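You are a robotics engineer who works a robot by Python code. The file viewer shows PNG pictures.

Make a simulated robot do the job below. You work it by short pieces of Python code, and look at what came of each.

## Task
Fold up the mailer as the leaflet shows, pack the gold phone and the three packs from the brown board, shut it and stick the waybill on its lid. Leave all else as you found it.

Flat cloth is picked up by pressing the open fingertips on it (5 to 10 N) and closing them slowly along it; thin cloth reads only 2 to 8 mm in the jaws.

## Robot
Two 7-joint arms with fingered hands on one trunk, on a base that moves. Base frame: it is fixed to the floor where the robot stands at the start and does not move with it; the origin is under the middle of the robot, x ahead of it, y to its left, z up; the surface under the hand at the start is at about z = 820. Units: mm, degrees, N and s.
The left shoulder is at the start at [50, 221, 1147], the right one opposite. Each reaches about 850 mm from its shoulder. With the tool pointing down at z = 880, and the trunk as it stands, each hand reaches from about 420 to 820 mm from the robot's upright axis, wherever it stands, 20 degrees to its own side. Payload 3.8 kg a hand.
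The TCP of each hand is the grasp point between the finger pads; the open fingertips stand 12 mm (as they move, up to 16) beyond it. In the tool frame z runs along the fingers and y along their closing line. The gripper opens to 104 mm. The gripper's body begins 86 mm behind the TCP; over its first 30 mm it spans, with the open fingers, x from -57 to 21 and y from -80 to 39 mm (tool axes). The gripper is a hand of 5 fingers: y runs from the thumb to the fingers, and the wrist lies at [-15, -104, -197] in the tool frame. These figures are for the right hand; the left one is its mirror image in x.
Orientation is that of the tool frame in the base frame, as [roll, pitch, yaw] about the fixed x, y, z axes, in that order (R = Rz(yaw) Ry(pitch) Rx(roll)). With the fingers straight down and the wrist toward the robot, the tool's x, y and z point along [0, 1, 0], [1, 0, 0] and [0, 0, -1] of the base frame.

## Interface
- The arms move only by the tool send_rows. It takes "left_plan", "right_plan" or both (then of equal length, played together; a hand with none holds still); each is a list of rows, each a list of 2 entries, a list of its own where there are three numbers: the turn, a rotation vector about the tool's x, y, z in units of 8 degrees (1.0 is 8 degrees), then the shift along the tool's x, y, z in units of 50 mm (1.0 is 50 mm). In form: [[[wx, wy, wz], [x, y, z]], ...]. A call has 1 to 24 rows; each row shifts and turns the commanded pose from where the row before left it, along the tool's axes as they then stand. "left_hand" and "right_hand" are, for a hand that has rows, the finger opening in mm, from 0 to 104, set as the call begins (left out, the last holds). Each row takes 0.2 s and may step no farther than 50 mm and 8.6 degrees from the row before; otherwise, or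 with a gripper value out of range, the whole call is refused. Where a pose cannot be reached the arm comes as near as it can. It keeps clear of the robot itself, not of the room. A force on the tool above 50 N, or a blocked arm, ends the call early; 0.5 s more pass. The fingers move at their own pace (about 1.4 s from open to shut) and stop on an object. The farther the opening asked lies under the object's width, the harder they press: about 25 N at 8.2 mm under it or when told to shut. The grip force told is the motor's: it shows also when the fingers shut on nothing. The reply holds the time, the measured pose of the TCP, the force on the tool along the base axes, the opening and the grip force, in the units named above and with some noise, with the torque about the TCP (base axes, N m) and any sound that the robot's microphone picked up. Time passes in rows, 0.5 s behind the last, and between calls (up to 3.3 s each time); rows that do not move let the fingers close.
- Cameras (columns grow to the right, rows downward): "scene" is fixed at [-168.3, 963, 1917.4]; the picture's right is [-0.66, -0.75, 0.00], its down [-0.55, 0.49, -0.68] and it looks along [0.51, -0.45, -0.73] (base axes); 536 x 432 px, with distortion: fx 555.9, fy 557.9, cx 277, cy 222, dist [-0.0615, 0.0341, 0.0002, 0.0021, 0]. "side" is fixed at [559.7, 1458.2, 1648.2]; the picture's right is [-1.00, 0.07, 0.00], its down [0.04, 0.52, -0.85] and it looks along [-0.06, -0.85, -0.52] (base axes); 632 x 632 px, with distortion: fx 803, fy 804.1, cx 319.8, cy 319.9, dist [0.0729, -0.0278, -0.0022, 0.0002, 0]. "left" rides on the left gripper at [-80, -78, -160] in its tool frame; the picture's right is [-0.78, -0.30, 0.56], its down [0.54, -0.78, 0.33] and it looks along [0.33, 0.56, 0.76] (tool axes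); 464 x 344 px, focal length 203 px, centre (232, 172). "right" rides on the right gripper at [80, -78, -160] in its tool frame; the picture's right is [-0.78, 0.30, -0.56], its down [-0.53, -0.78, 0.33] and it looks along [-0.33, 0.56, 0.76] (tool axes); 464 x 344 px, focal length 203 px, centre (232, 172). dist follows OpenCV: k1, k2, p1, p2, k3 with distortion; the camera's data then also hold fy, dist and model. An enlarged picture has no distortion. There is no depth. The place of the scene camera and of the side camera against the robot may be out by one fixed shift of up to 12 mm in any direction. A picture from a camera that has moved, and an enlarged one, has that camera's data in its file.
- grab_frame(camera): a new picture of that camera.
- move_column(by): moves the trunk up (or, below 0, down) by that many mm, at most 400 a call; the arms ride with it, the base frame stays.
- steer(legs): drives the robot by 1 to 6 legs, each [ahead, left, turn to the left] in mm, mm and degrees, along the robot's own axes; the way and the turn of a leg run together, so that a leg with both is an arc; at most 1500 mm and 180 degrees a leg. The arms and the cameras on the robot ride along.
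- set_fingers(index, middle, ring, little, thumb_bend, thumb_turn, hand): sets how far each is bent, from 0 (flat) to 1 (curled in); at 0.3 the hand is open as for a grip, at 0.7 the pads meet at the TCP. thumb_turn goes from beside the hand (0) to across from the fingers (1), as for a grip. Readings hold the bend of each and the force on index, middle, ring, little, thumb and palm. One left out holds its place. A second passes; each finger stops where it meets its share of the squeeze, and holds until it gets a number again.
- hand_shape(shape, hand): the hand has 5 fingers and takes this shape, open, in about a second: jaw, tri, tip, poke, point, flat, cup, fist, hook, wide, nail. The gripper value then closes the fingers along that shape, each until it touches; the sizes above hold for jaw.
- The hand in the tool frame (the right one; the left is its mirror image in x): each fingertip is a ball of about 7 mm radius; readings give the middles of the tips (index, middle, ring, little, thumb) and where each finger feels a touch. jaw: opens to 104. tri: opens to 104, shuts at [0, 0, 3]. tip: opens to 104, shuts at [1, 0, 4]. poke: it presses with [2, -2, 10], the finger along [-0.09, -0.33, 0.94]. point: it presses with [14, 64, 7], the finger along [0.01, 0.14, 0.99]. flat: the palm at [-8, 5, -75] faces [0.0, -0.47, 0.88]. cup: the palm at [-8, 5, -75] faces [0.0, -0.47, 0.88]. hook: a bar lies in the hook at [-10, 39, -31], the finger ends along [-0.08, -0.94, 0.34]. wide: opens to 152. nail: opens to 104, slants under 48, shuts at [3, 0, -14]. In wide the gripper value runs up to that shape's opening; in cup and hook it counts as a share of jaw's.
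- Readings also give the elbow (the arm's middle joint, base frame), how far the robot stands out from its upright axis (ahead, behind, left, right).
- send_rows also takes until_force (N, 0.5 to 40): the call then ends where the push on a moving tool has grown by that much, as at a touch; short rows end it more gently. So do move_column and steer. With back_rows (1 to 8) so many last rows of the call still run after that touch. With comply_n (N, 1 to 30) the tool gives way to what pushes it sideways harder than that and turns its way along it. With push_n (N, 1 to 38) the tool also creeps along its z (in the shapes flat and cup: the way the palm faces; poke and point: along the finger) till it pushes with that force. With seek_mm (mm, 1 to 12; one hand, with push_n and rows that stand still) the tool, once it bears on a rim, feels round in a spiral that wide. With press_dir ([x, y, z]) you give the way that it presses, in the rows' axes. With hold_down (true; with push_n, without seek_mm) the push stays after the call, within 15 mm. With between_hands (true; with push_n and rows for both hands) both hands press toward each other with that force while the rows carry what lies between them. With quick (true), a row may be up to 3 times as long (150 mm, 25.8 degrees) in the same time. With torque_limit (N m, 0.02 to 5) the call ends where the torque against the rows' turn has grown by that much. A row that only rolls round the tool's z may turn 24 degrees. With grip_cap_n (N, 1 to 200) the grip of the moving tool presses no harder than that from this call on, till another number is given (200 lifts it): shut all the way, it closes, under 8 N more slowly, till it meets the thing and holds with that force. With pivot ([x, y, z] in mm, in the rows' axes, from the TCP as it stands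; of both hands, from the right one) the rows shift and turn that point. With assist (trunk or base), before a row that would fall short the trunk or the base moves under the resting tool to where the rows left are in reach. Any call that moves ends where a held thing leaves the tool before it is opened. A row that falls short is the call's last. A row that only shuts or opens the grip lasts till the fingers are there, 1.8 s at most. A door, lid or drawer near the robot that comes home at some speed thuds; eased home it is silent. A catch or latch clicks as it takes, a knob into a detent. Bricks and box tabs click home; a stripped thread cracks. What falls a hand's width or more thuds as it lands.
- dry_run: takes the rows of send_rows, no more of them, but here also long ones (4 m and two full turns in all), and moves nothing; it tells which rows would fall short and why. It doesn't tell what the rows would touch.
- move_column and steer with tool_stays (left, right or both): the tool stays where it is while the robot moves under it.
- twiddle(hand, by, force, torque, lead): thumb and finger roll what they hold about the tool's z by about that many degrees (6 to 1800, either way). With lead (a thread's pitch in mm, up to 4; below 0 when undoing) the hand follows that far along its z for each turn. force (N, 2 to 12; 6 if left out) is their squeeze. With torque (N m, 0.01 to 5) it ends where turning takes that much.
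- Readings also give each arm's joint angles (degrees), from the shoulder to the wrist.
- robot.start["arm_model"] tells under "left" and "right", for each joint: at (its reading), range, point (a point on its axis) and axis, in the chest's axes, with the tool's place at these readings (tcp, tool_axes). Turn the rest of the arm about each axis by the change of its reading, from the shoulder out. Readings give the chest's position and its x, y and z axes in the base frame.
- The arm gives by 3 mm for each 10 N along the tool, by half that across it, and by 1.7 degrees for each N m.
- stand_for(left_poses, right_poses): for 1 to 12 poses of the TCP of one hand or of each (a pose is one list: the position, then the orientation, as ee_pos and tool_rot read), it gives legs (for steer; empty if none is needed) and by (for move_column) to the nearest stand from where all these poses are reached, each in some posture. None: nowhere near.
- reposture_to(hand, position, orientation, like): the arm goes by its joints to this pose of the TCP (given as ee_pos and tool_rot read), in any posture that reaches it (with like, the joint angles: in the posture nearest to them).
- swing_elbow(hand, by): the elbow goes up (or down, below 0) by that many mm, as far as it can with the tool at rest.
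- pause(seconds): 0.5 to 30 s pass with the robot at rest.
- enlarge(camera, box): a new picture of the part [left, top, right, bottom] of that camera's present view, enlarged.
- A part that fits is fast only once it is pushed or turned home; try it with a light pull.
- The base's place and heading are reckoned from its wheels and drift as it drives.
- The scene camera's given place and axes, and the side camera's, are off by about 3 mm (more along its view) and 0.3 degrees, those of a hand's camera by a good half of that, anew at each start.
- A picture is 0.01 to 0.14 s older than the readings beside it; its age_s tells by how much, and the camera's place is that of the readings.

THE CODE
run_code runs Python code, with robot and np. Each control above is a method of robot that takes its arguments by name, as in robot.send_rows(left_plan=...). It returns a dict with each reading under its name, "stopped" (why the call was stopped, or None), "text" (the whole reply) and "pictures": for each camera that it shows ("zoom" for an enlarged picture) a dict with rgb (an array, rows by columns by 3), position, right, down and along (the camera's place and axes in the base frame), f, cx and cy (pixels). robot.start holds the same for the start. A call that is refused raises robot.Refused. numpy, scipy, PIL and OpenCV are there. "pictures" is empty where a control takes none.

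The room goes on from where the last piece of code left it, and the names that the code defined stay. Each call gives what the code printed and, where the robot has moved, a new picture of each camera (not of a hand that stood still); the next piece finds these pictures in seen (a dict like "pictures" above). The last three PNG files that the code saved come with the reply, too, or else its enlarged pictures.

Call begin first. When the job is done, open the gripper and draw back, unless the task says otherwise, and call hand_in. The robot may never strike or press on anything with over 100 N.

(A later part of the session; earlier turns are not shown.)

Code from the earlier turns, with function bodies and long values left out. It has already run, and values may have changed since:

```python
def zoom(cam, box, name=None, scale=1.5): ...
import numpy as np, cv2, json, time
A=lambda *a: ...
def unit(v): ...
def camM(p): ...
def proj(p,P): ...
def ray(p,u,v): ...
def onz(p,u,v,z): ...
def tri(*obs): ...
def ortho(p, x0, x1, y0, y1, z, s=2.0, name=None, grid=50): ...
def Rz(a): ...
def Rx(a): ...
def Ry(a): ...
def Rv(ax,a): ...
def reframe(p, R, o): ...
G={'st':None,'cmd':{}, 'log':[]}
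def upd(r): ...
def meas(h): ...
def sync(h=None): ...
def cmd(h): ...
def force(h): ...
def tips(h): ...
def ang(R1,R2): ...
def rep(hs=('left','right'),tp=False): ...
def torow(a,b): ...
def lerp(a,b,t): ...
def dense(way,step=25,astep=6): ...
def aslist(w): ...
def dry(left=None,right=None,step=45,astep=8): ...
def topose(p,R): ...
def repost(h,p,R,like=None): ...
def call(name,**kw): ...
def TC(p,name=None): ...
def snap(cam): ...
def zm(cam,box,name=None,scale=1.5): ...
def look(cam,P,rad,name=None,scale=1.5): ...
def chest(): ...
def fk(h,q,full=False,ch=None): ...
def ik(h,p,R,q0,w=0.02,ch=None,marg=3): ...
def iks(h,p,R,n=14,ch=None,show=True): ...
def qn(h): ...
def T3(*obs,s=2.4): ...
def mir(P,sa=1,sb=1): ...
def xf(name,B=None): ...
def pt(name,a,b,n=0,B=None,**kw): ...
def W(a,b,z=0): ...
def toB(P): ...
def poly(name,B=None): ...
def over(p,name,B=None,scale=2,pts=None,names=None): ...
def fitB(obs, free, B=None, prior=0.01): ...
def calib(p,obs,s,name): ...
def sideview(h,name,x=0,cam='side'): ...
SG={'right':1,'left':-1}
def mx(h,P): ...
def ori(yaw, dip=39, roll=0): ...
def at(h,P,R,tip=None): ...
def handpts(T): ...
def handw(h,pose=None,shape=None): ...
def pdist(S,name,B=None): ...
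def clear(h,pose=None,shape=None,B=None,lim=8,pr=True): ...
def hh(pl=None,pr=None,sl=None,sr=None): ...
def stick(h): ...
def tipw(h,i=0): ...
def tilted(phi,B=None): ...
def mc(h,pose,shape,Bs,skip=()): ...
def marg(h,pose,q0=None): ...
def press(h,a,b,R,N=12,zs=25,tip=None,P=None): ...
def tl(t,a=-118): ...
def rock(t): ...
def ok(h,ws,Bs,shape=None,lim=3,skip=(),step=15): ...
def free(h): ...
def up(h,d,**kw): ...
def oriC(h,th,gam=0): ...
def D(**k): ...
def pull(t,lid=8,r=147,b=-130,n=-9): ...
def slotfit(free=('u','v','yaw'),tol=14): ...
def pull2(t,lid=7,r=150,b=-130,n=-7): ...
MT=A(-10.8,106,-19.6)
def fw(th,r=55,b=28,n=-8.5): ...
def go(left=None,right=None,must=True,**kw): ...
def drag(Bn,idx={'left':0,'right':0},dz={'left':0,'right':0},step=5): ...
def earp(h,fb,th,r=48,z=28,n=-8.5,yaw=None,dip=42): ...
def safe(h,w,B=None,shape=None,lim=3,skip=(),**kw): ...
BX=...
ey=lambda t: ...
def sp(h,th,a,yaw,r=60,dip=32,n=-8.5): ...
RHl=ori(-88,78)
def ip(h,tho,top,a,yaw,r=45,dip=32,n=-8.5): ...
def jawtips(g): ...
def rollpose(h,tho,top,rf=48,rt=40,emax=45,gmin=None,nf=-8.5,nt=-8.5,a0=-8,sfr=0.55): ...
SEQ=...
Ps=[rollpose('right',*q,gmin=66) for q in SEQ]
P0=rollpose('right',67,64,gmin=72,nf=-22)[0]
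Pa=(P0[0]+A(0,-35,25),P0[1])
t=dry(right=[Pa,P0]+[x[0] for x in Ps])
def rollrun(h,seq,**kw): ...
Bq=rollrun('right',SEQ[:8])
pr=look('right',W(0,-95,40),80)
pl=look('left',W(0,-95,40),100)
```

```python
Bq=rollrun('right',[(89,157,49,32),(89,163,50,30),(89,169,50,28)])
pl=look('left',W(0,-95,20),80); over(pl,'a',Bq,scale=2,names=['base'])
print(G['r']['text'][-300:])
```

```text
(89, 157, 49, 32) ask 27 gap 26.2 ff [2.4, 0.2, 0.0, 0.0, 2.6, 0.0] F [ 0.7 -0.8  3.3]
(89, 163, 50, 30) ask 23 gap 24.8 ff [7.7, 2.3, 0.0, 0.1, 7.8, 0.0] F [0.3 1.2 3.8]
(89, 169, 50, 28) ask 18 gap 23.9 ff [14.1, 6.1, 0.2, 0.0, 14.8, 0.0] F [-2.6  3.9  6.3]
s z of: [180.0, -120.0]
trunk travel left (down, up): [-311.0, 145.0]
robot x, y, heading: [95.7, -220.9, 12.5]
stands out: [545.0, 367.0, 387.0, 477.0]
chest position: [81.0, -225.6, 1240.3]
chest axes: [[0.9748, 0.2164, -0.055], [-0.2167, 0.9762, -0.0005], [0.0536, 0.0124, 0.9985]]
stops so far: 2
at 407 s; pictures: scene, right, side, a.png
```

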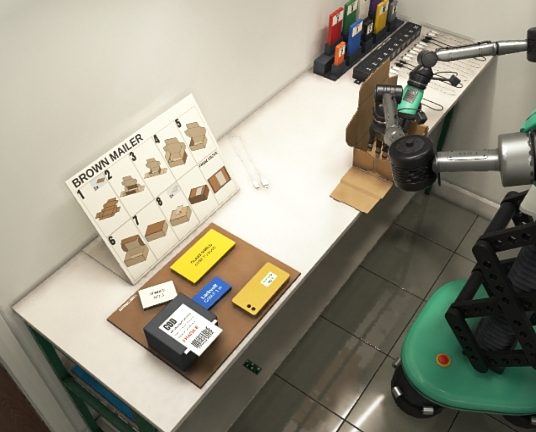

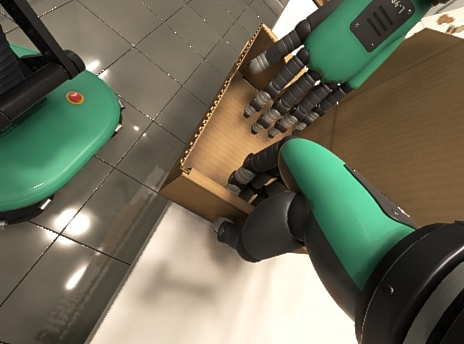

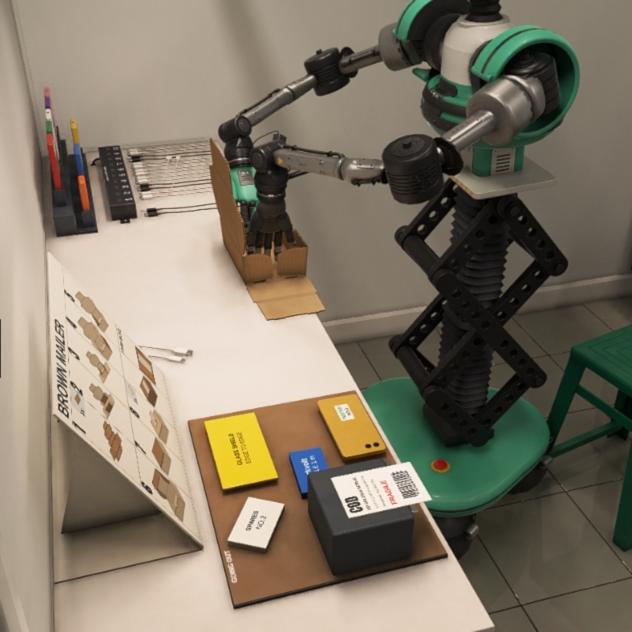

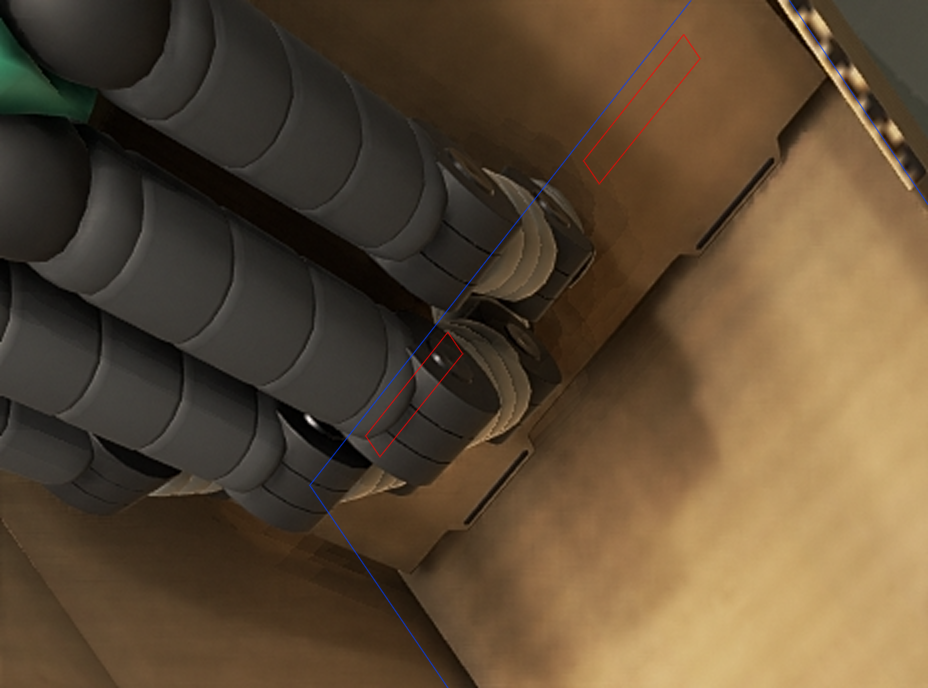

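```python
print(toB(tips('right')), G['st']['right_touch'])
pr=look('right',W(-64,-103,66),22); over(pr,'a',Bq,scale=2.2,names=[])
pr2=look('right',W(-60,-100,40),55); over(pr2,'b',Bq,scale=2.2,names=['oR','sR','iR'])
p=look('scene',W(-55,-95,40),60); over(p,'c',Bq,scale=1.8,names=[])
```

```text
[[ -14.1  -79.5   27.8]
 [   3.   -78.3   28. ]
 [  18.2  -77.3   31.7]
 [  32.6  -80.4   44.4]
 [  -9.4 -111.9   31.4]] [[6.3, 16.0, 4.7], [-13.0, 16.9, 6.4], None, None, [0.9, -9.5, 0.8]]
at 407 s; pictures: a.png, b.png, c.png
```

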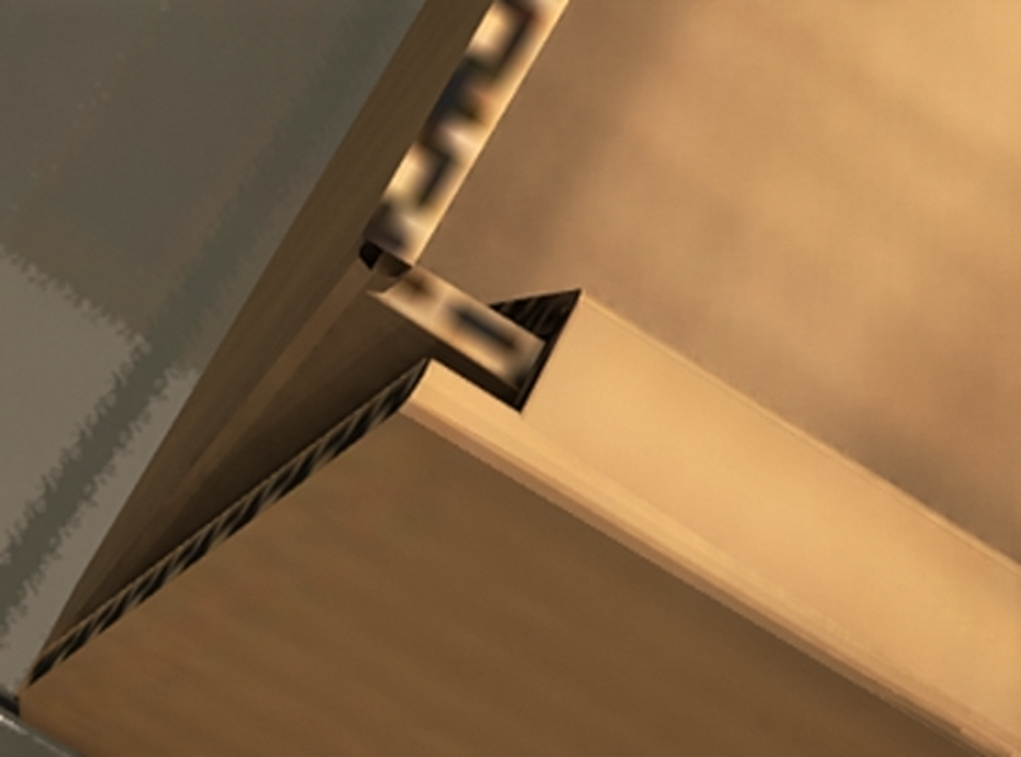

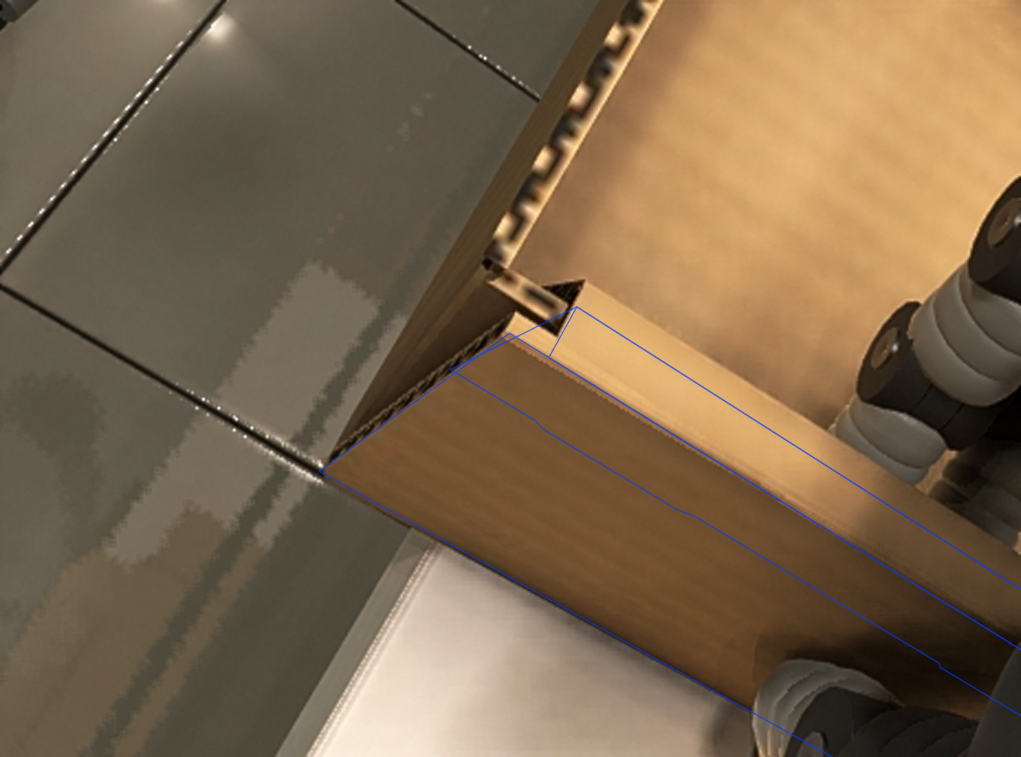

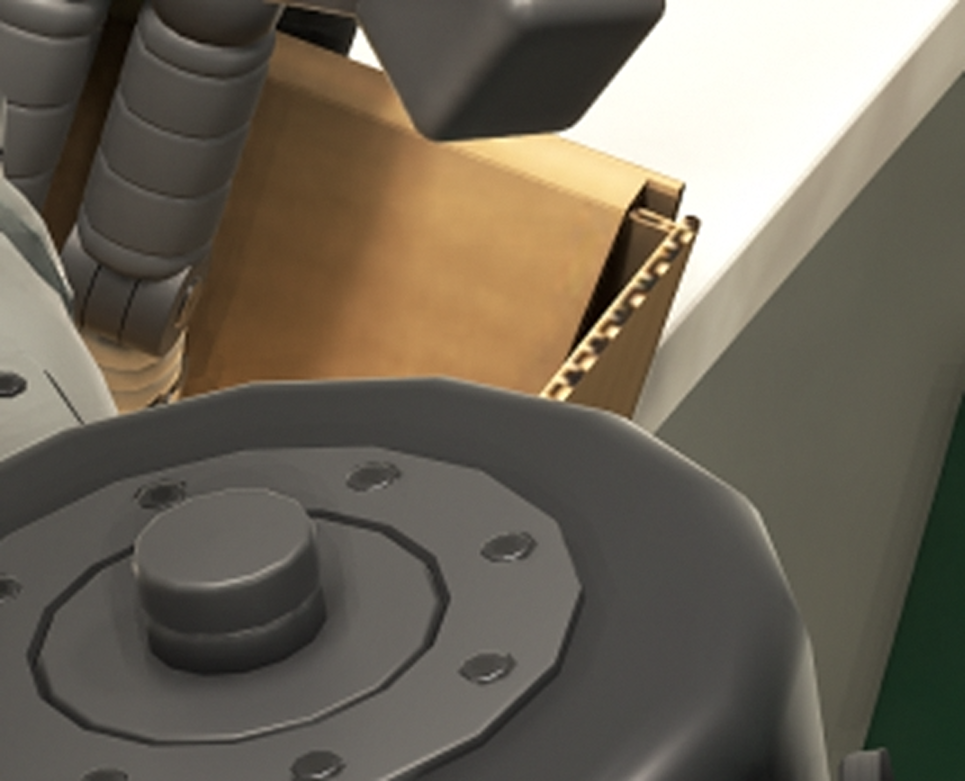

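```python
def tipabout(h,P,deg,d=(0,0,0)):
    s=-SG[h]; p0,R0=cmd(h); Q=Rv(Rz(BX['yaw'])@A(-s,0,0),deg); return (P+Q@(p0-P)+Rz(BX['yaw'])@A(*d),Q@R0)
def pst(h):
    st=G['st']; print('gap',st[h+'_finger_gap'],'ff',st[h+'_finger forces'],'F',force(h),'idx',toB(tipw(h,0)),'mid',toB(tipw(h,1)),'th',toB(tipw(h,4)))
for k in range(3):
    go(right=tipabout('right',tipw('right',4),3.5,(0,-0.5,0.7)),rg=[17,14,11][k],step=2,astep=1.5,quiet=True); pst('right')
pl=look('left',W(0,-95,20),80); over(pl,'a',Bq,scale=2,names=['base'])
```

```text
gap 23.6 ff [13.2, 4.7, 1.6, 0.0, 15.1, 0.1] F [0.6 3.6 5.4] idx [-14.  -82.5  30.6] mid [  3.9 -81.   30.3] th [  -8.3 -114.9   32.8]
gap 16.8 ff [7.2, 1.7, 0.3, 0.0, 12.8, 0.1] F [-0.6 -3.2  0. ] idx [-13.7 -92.3  30.4] mid [  3.1 -90.2  31.4] th [  -8.4 -112.5   31.4]
gap 13.1 ff [4.2, 0.9, 0.4, 0.9, 8.9, 0.0] F [-0.4 -2.8  0.7] idx [-13.5 -94.3  30.3] mid [  2.6 -92.2  31.3] th [  -8.5 -113.4   31.1]
at 410 s; pictures: scene, right, side, a.png
```

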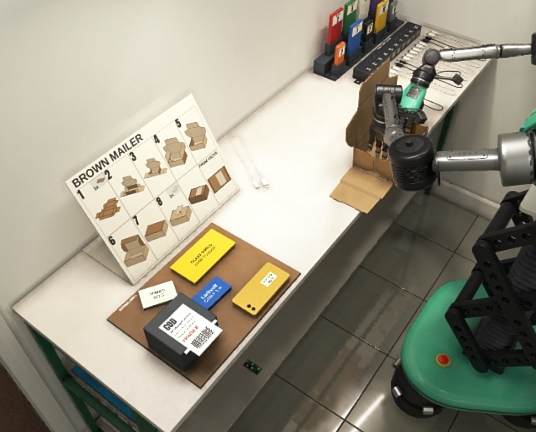

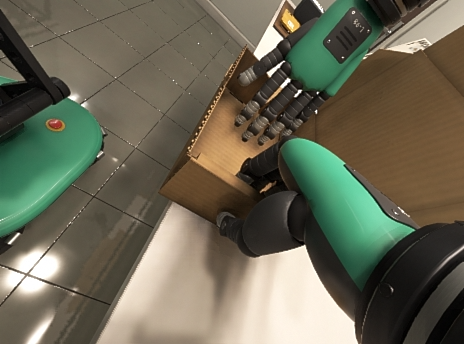

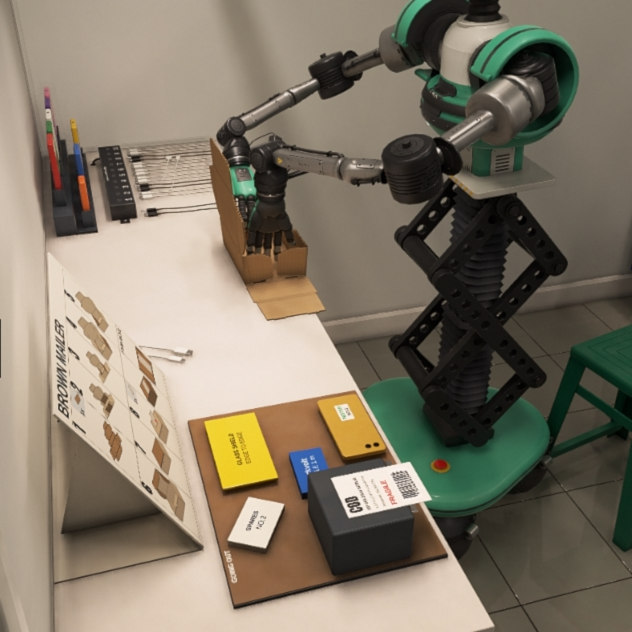

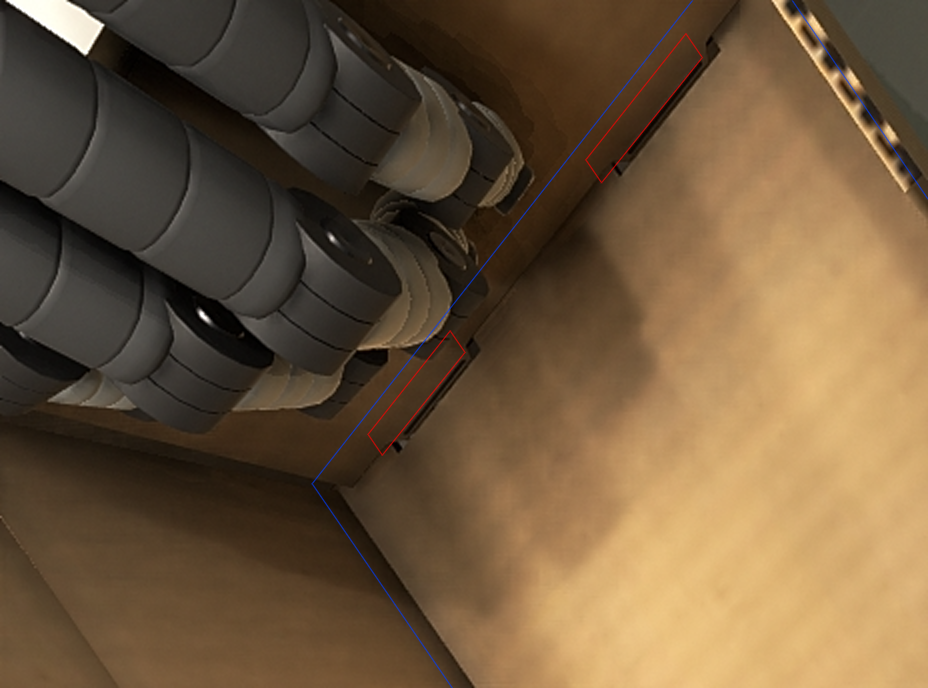

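```python
go(right=tipabout('right',tipw('right',4),0,(0,-1.5,0)),rg=6,step=2,hold=2,quiet=True); pst('right')
pl=look('left',W(-35,-100,3),25); over(pl,'a',Bq,scale=1.6,names=[])
for k in range(2):
    go(right=tipabout('right',tipw('right',4),-4,(0,0,-0.7)),step=2,astep=1.5,quiet=True); pst('right')
pl=look('left',W(-35,-100,3),25); over(pl,'b',Bq,scale=1.6,names=[])
```

```text
gap 10.6 ff [6.9, 2.9, 1.6, 1.1, 13.2, 0.1] F [-3.2 -0.8  0. ] idx [-11.3 -93.5  32.5] mid [  3.6 -93.4  32.7] th [  -7.2 -113.6   31.3]
  >> heard: click, click
gap 10.7 ff [6.1, 2.3, 1.3, 0.3, 10.5, 0.0] F [-0.2 -1.   3.5] idx [-12.9 -94.6  31.5] mid [  3.9 -93.3  31.7] th [  -7.1 -113.5   31.7]
  >> heard: click, click
gap 10.7 ff [6.7, 2.5, 1.0, 0.0, 10.4, 0.0] F [-1.7  0.1  4.8] idx [-12.9 -94.4  30.6] mid [  3.9 -93.1  30.8] th [  -7.  -113.2   32.1]
at 413 s; pictures: scene, right, side, a.png, b.png
```

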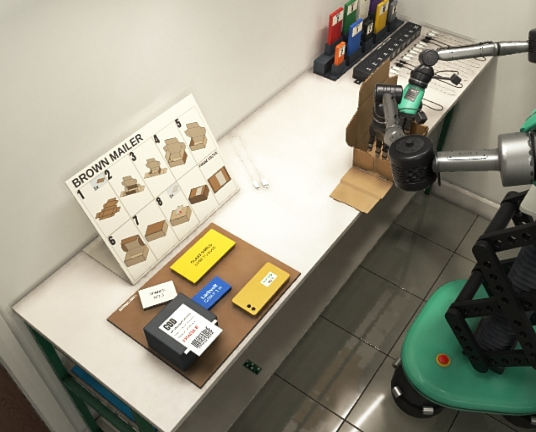

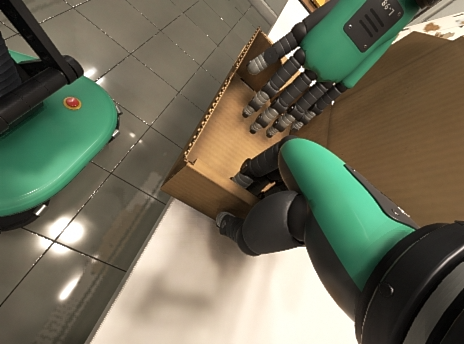

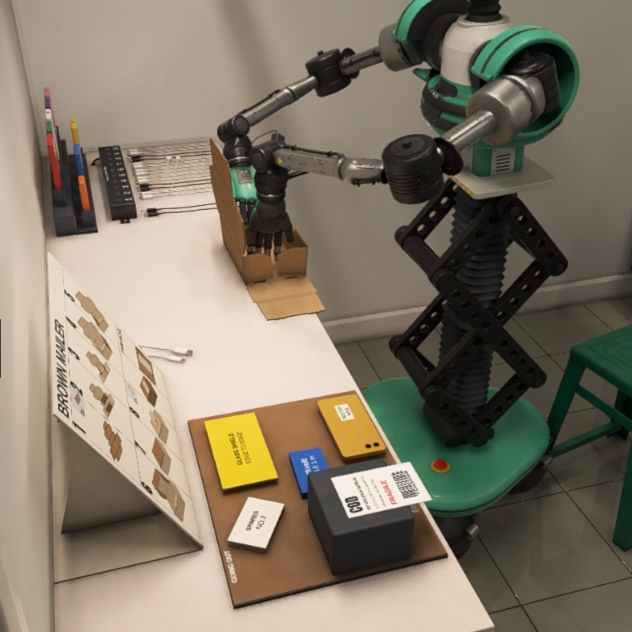

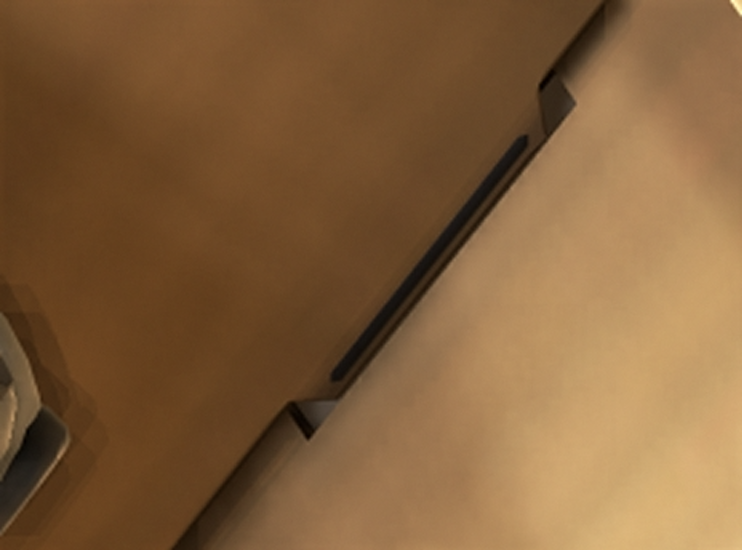

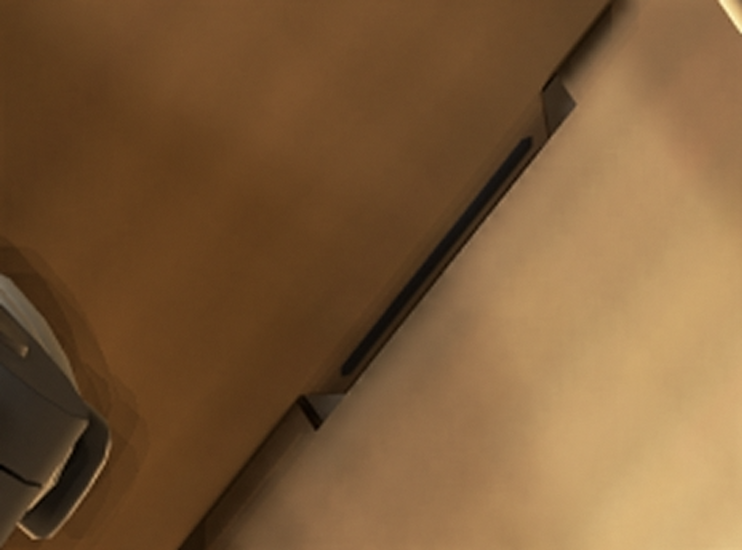

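```python
go(right=tipabout('right',tipw('right',4),-4,(0,0,-1)),step=2,astep=1.5,quiet=True); pst('right')
go(right=cmd('right'),rg=14,hold=2,quiet=True); pst('right')
go(right=cmd('right'),rg=45,hold=3,quiet=True); pst('right')
pl=look('left',W(0,-95,20),80); over(pl,'a',Bq,scale=2,names=['base'])
pr2=look('right',W(-60,-100,40),55); over(pr2,'b',D(oR=90,sR=90,iR=90),scale=1.8,names=['oR','sR','F'])
```

```text
gap 10.8 ff [7.8, 2.7, 0.9, 0.0, 10.7, 0.1] F [-1.9  0.9  9.1] idx [-14.  -93.8  29. ] mid [  2.6 -92.3  29.2] th [  -9.2 -113.4   32.4]
gap 11.5 ff [0.5, 0.6, 0.0, 0.0, 0.3, 0.1] F [0.  1.5 0. ] idx [-12.2 -91.3  29.3] mid [  4.3 -90.7  29.6] th [  -7.5 -114.7   32. ]
  >> heard: click, click
gap 45.5 ff [0.0, 0.0, 0.1, 0.1, 0.0, 0.1] F [ 0.3  0.9 -0.7] idx [-12.9 -74.6  26.1] mid [  4.5 -73.9  27.8] th [  -6.5 -134.7   35.4]
at 418 s; pictures: scene, right, side, a.png, b.png
```

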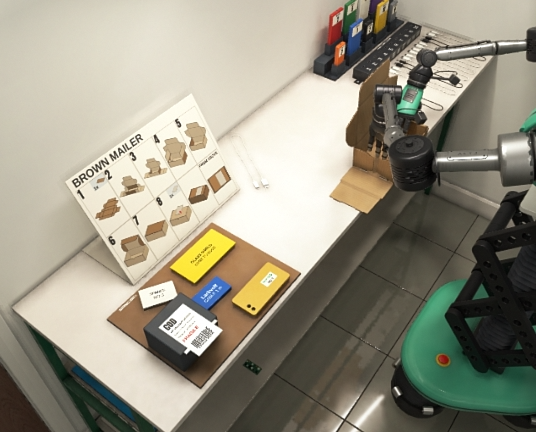

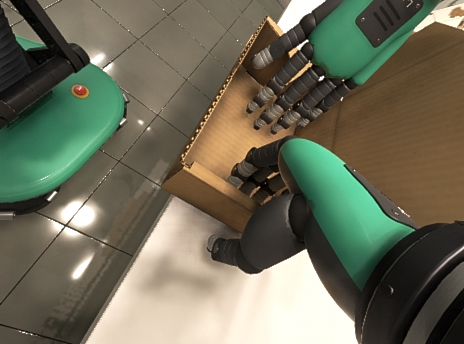

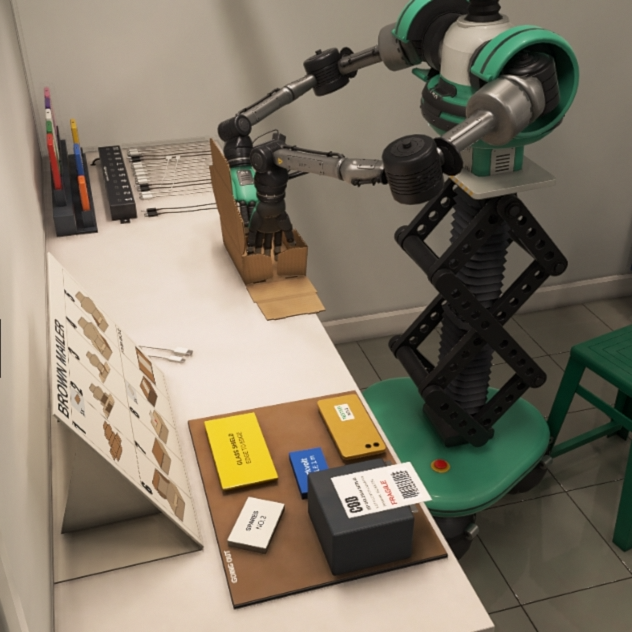

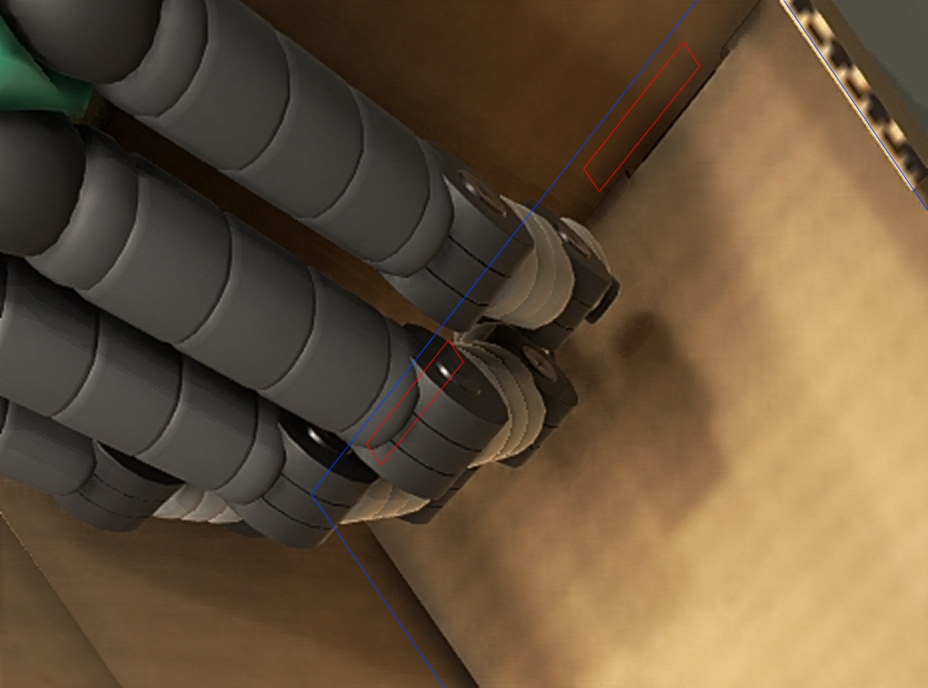

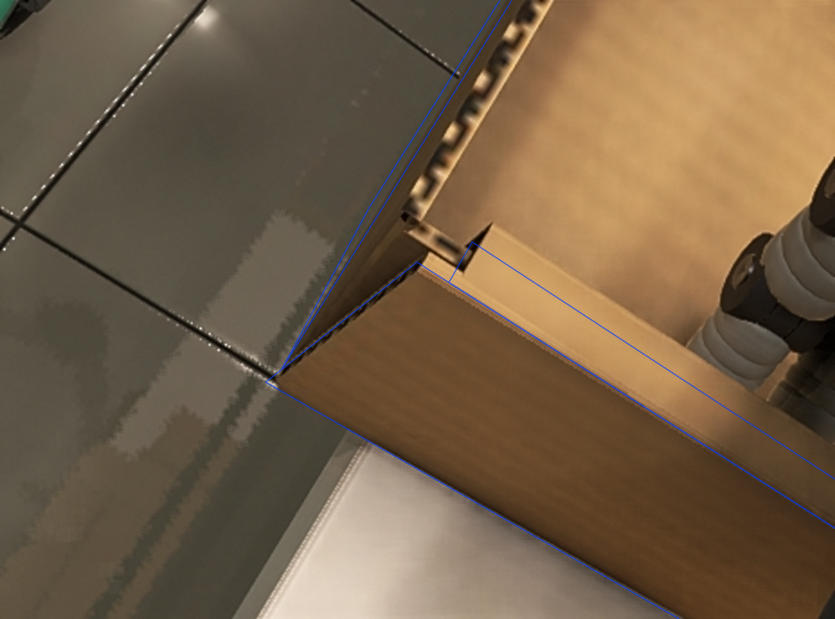

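```python
BX.update(oR=90,sR=90,iR=90,eFR=90,eBR=90)
p0,R0=meas('right'); go(right=[(p0+A(0,0,75),R0),(p0+A(-20,-70,110),R0)],step=12)
pl=look('left',W(0,-100,20),85); over(pl,'a',scale=2,names=['base','iR'])
pl2=look('left',W(-35,-100,3),25); over(pl2,'b',scale=1.5,names=[])
pl3=look('left',W(35,-100,3),25); over(pl3,'c',scale=1.5,names=[])
```

```text
right p [ 506.8 -453.2  959.3] err [-0.3 -1.9 -5.4] 0.4deg F [ 0.8 -1.   0. ] gap 45.3 gf 0.1 ff [0.0, 0.0, 0.0, 0.0, 0.1, 0.0]
at 421 s; pictures: scene, right, side, a.png, b.png, c.png
```

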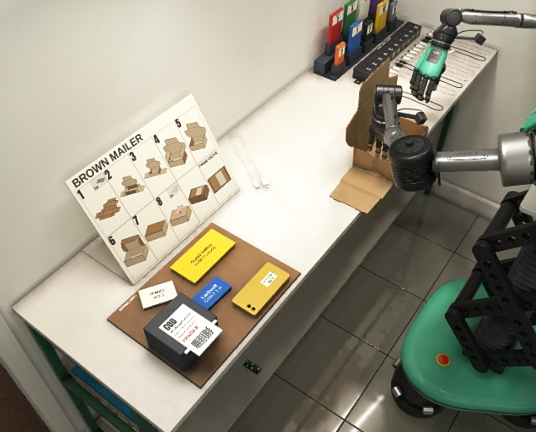

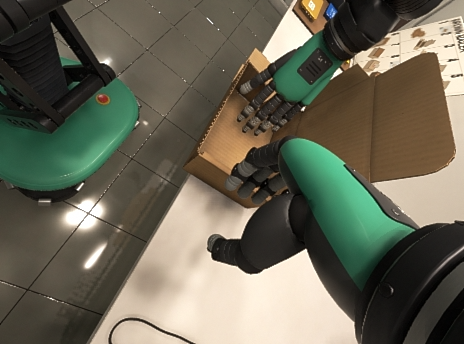

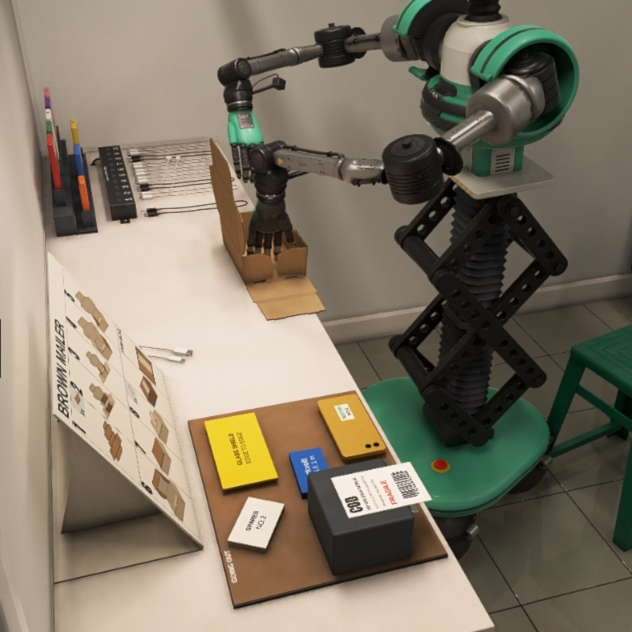

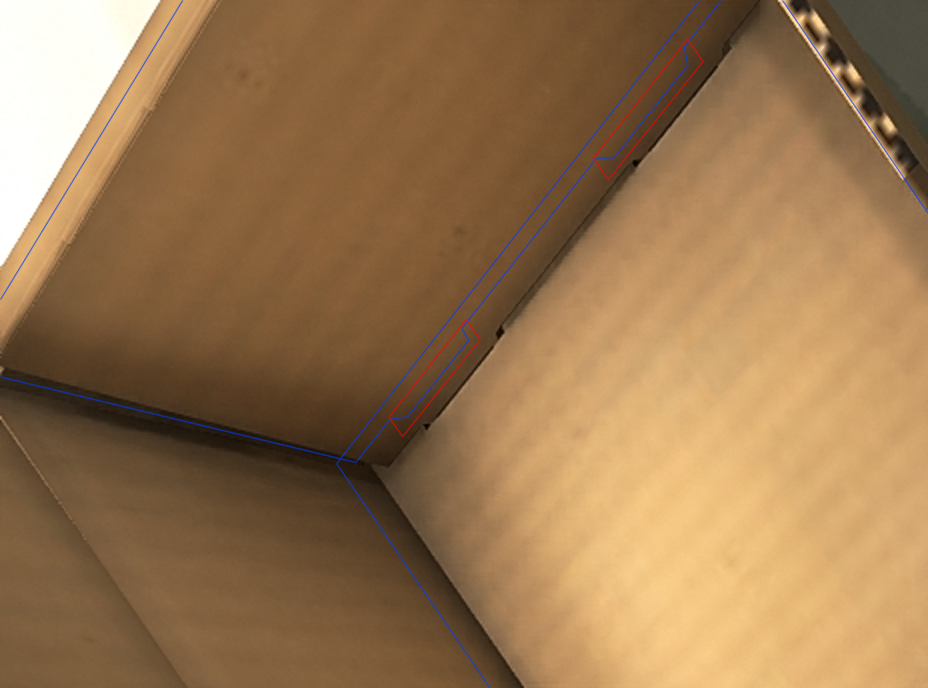

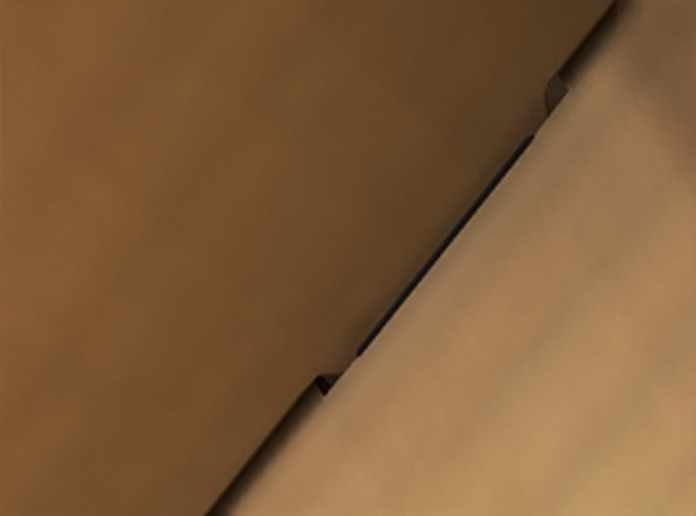

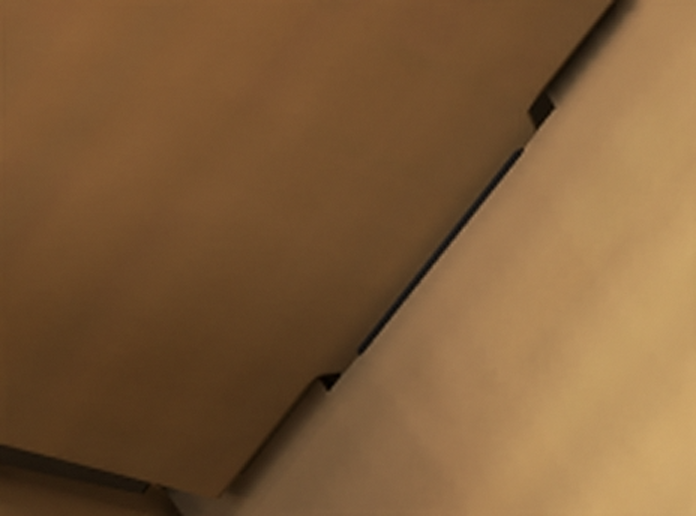

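```python
up('left',25,step=8)
safe('left',[at('left',W(0,34,125),RHl,MT),at('left',W(-60,200,150),ori(-60,60),MT),at('left',W(-130,220,70),ori(-38,36),MT)],step=25)
stick('left')
call('hand_shape',hand='right',shape='flat')
p=look('side',W(0,30,70),170); over(p,'a',scale=1.5)
```

```text
left p [ 509.3 -144.2  893.5] err [-0.  -1.4 -8.3] 1.9deg F [0.6 0.2 0. ] gap 0.2 gf 0.1 ff [0.1, 0.0, 0.1, 0.1, 0.0, 0.0]
clear left (16.8, 'F', 'thumb', 0, 31)
left p [303.   -6.8 865.8] err [-0.1 -0.7  0.4] 0.6deg F [ 0.   0.2 -0.5] gap 0.2 gf 0.1 ff [0.1, 0.0, 0.0, 0.0, 0.1, 0.1]
at 430 s; pictures: scene, right, left, side, a.png
```

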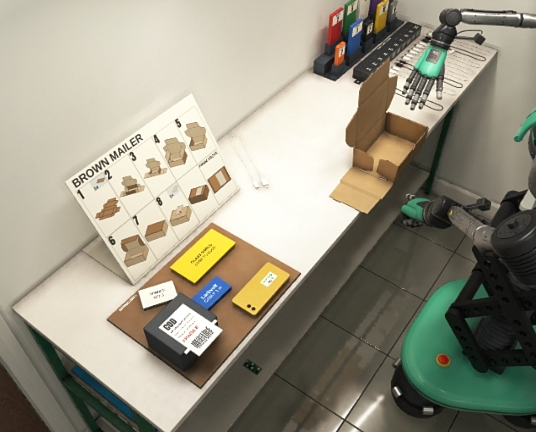

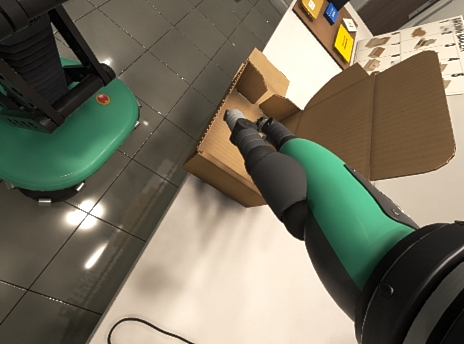

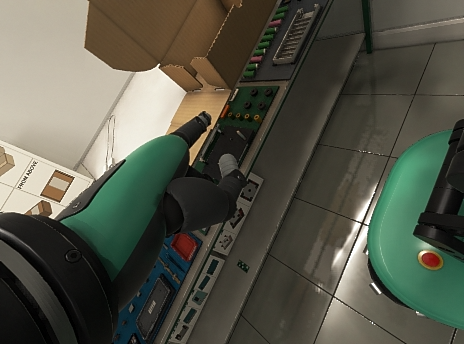

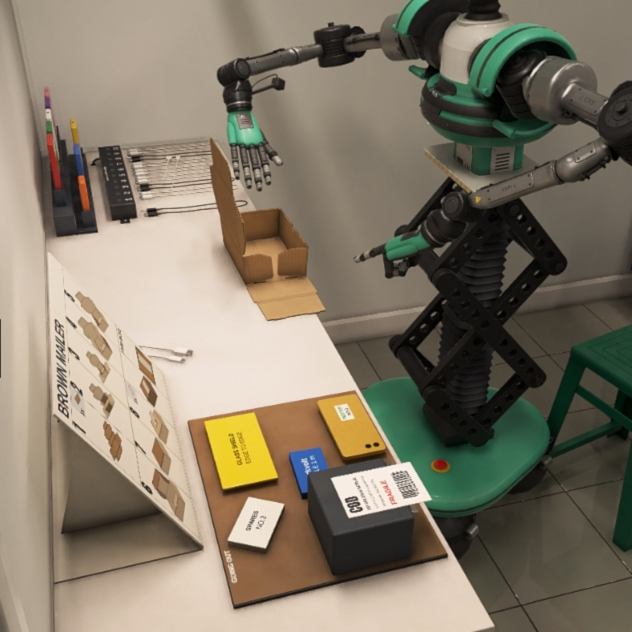

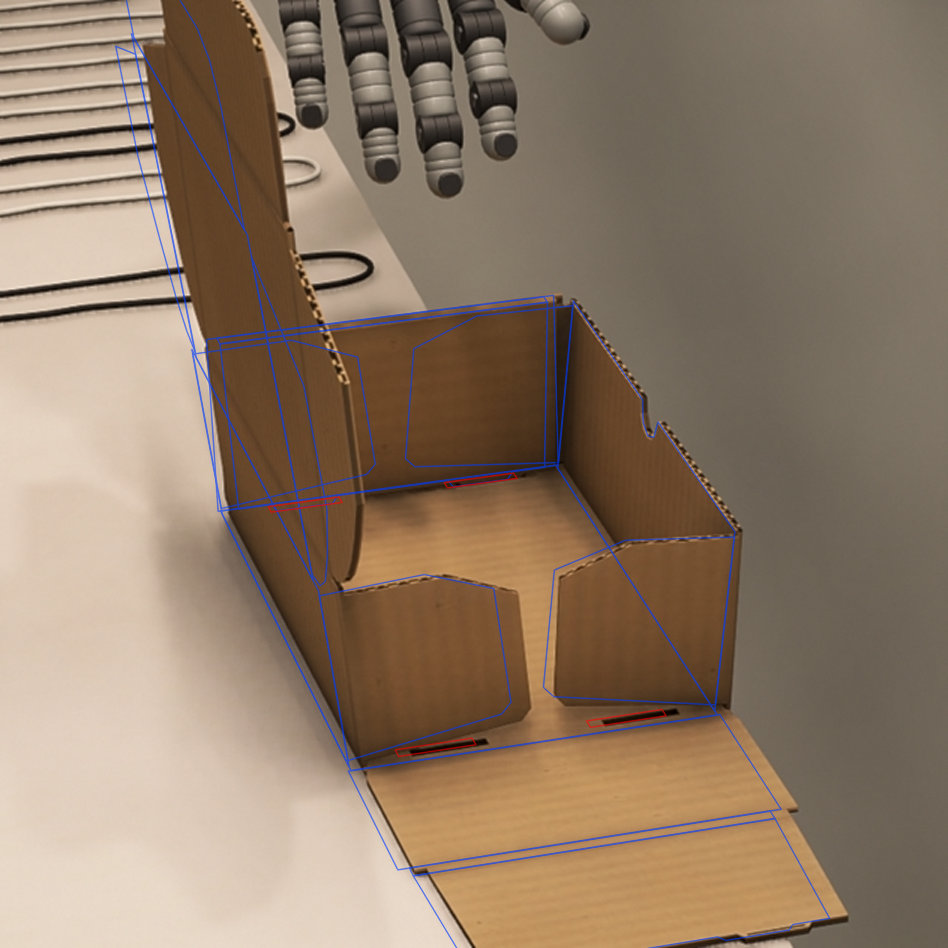

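```python
s=1.5
BX=fitB([(p,'base',35,102,448,746,s),(p,'base',-35,102,641,716,s),(p,'oL',-68,180,797,808,s),(p,'oL',68,180,414,873,s),(p,'iL',-61,255,848,916,s),(p,'F',-137.5,105,740,531,s),(p,'F',-137.5,-105,574,300,s),(p,'B',137.5,105,340,588,s),(p,'eFL',-119,167,560,577,s),(p,'eBL',119,167,517,592,s),(p,'oR',-68,-180,562,296,s),(p,'lid',268,98,289,226,s)],['u','v','yaw','F','B','lid','eFL','eBL'],prior=0.05)
RHr=ori(BX['yaw']+84,78)
safe('right',[at('right',W(-5,-110,130),RHr,MT),at('right',W(0,-32,120),RHr,MT),at('right',W(0,-32,30),RHr,MT)],shape='flat',step=18)
press('right',0,-32,RHr,15,zs=20,tip=MT); call('pause',seconds=1); rep('right',True)
RS=ori(-36,33); print(W(-55,163,-34))
w=[at('left',W(-100,195,20),RS),at('left',W(-95,190,-34),RS),at('left',W(-54,163,-37),RS)]
safe('left',w,lim=-1,step=12); print(tipw('left')); slotfit()
```

```text
{'u': 525.6, 'v': -276.8, 'yaw': 2.4, 'F': 86.2, 'B': 86.1, 'lid': -0.0, 'eFL': 101.6, 'eBL': 94.4} res [1.  1.  0.5 1.5 0.3 0.3 0.1 0.2 0.3 0.7 0.8 1.3]
clear right (12.7, 'F', 'thumb', 16, 17)
right p [ 512.1 -401.9  904.6] err [1.9 0.7 2.6] 0.3deg F [-0.6 -0.3  0.1] gap 0.0 gf 0.0 ff [0.0, 0.0, 0.0, 0.0, 0.1, 0.1]
  >> stopped in row 5 (right hand): the force on the tool changed by as much as was asked; the commanded pose now lies on the row's line, as far along as the tool got
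right p [ 509.6 -400.5  876.3] err [0. 0. 0.] 0.0deg F [-0.7 -3.2 12.4] gap 0.0 gf 0.1 ff [0.0, 12.3, 0.0, 0.0, 0.1, 0.0]
tip in box [-22.7 -30.4  18.3]
right p [ 509.3 -401.   876. ] err [-0.3 -0.4 -0.3] 0.2deg F [-2.  -5.8 14.3] gap 0.0 gf 0.1 ff [0.0, 14.4, 0.0, 0.0, 0.0, 0.0]
   tips [[503.8, -308.4, 838.8], [526.7, -305.2, 827.7], [548.6, -310.7, 836.5], [569.0, -321.9, 859.2], [473.7, -325.6, 880.1]]
   q [70.9, 36.7, -83.5, 89.2, 72.2, -82.6, -33.4] elbow [ 309.9 -608.  1144.5]
[ 463.8 -116.2  786.5]
clear left (3.7, 'oL', 'idx', 13, 14)
left p [399.3 -53.4 751.7] err [ 2.  -0.  -0.2] 0.3deg F [-0.6  0.1  0.5] gap 50.4 gf 0.1 ff [0.0, 0.0, 0.0, 0.1, 0.1, 0.1]
[ 466.7 -118.6  785. ]
slots found 0
at 444 s; pictures: scene, right, left, side, 501_zoom.png
```

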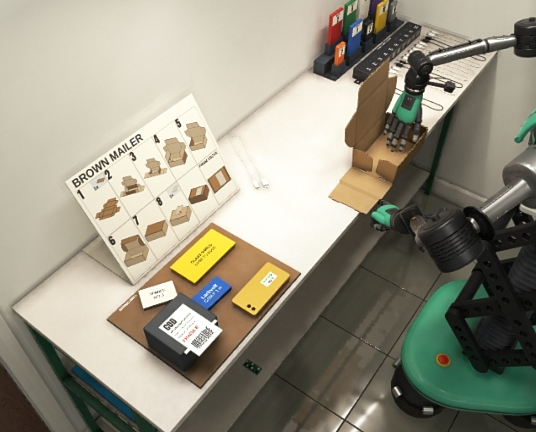

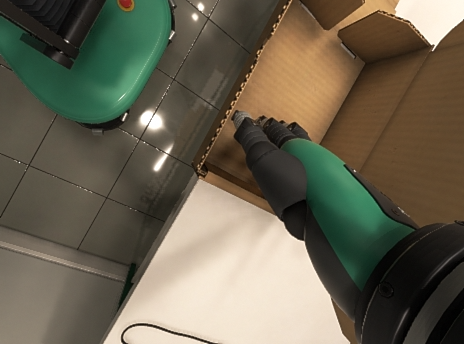

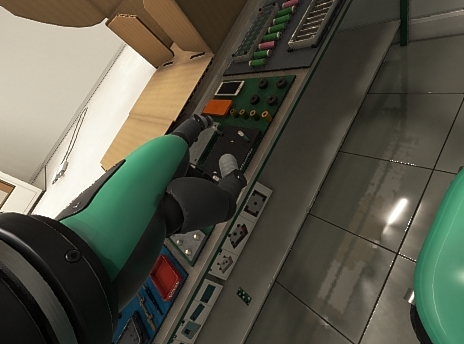

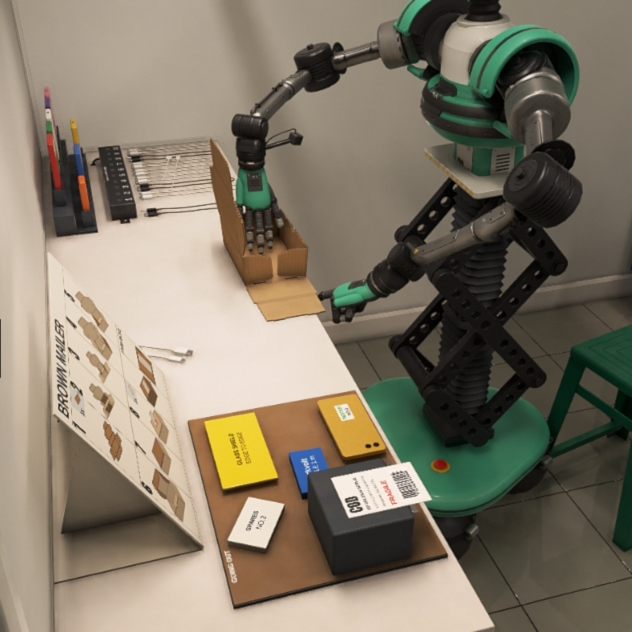

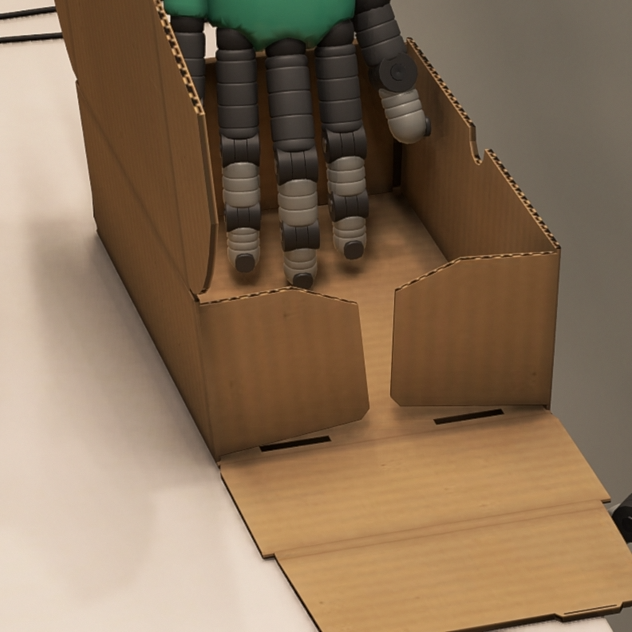

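```python
go(left=[at('left',W(-54,163,14),RS),sp('left',30,-54,38,r=56),sp('left',45,-50,42,r=56),sp('left',60,-42,50,r=56),sp('left',72,-36,58,r=58)],step=6,hold=1); rep('right')
go(left=[sp('left',55,-30,65,r=62,n=-20)],step=7,hold=1); BX['oL']=46.5
pr=look('right',W(0,120,50),120); over(pr,'a',scale=2,names=['eFL','F','base','B','eBL','oL','iL'])
pl=look('left',W(0,140,60),110); over(pl,'b',scale=2,names=['eFL','F','base','B','eBL','oL','iL'])
```

```text
left p [442.3 -60.9 840.6] err [0.5 2.1 0. ] 0.7deg F [ 0.5  1.4 -0.4] gap 57.8 gf 0.4 ff [1.3, 0.0, 0.1, 0.0, 0.0, 0.0]
right p [ 510.2 -399.4  874. ] err [ 0.7  1.2 -2.3] 0.9deg F [ 0.3 -0.9 14.5] gap 0.0 gf 0.0 ff [0.0, 15.4, 0.0, 0.1, 0.0, 0.1]
left p [457.6 -29.9 827.8] err [0.7 2.5 0.4] 0.9deg F [-0.6  0.2  0.4] gap 51.1 gf 0.1 ff [0.0, 0.0, 0.1, 0.1, 0.1, 0.0]
at 453 s; pictures: scene, left, side, a.png, b.png
```

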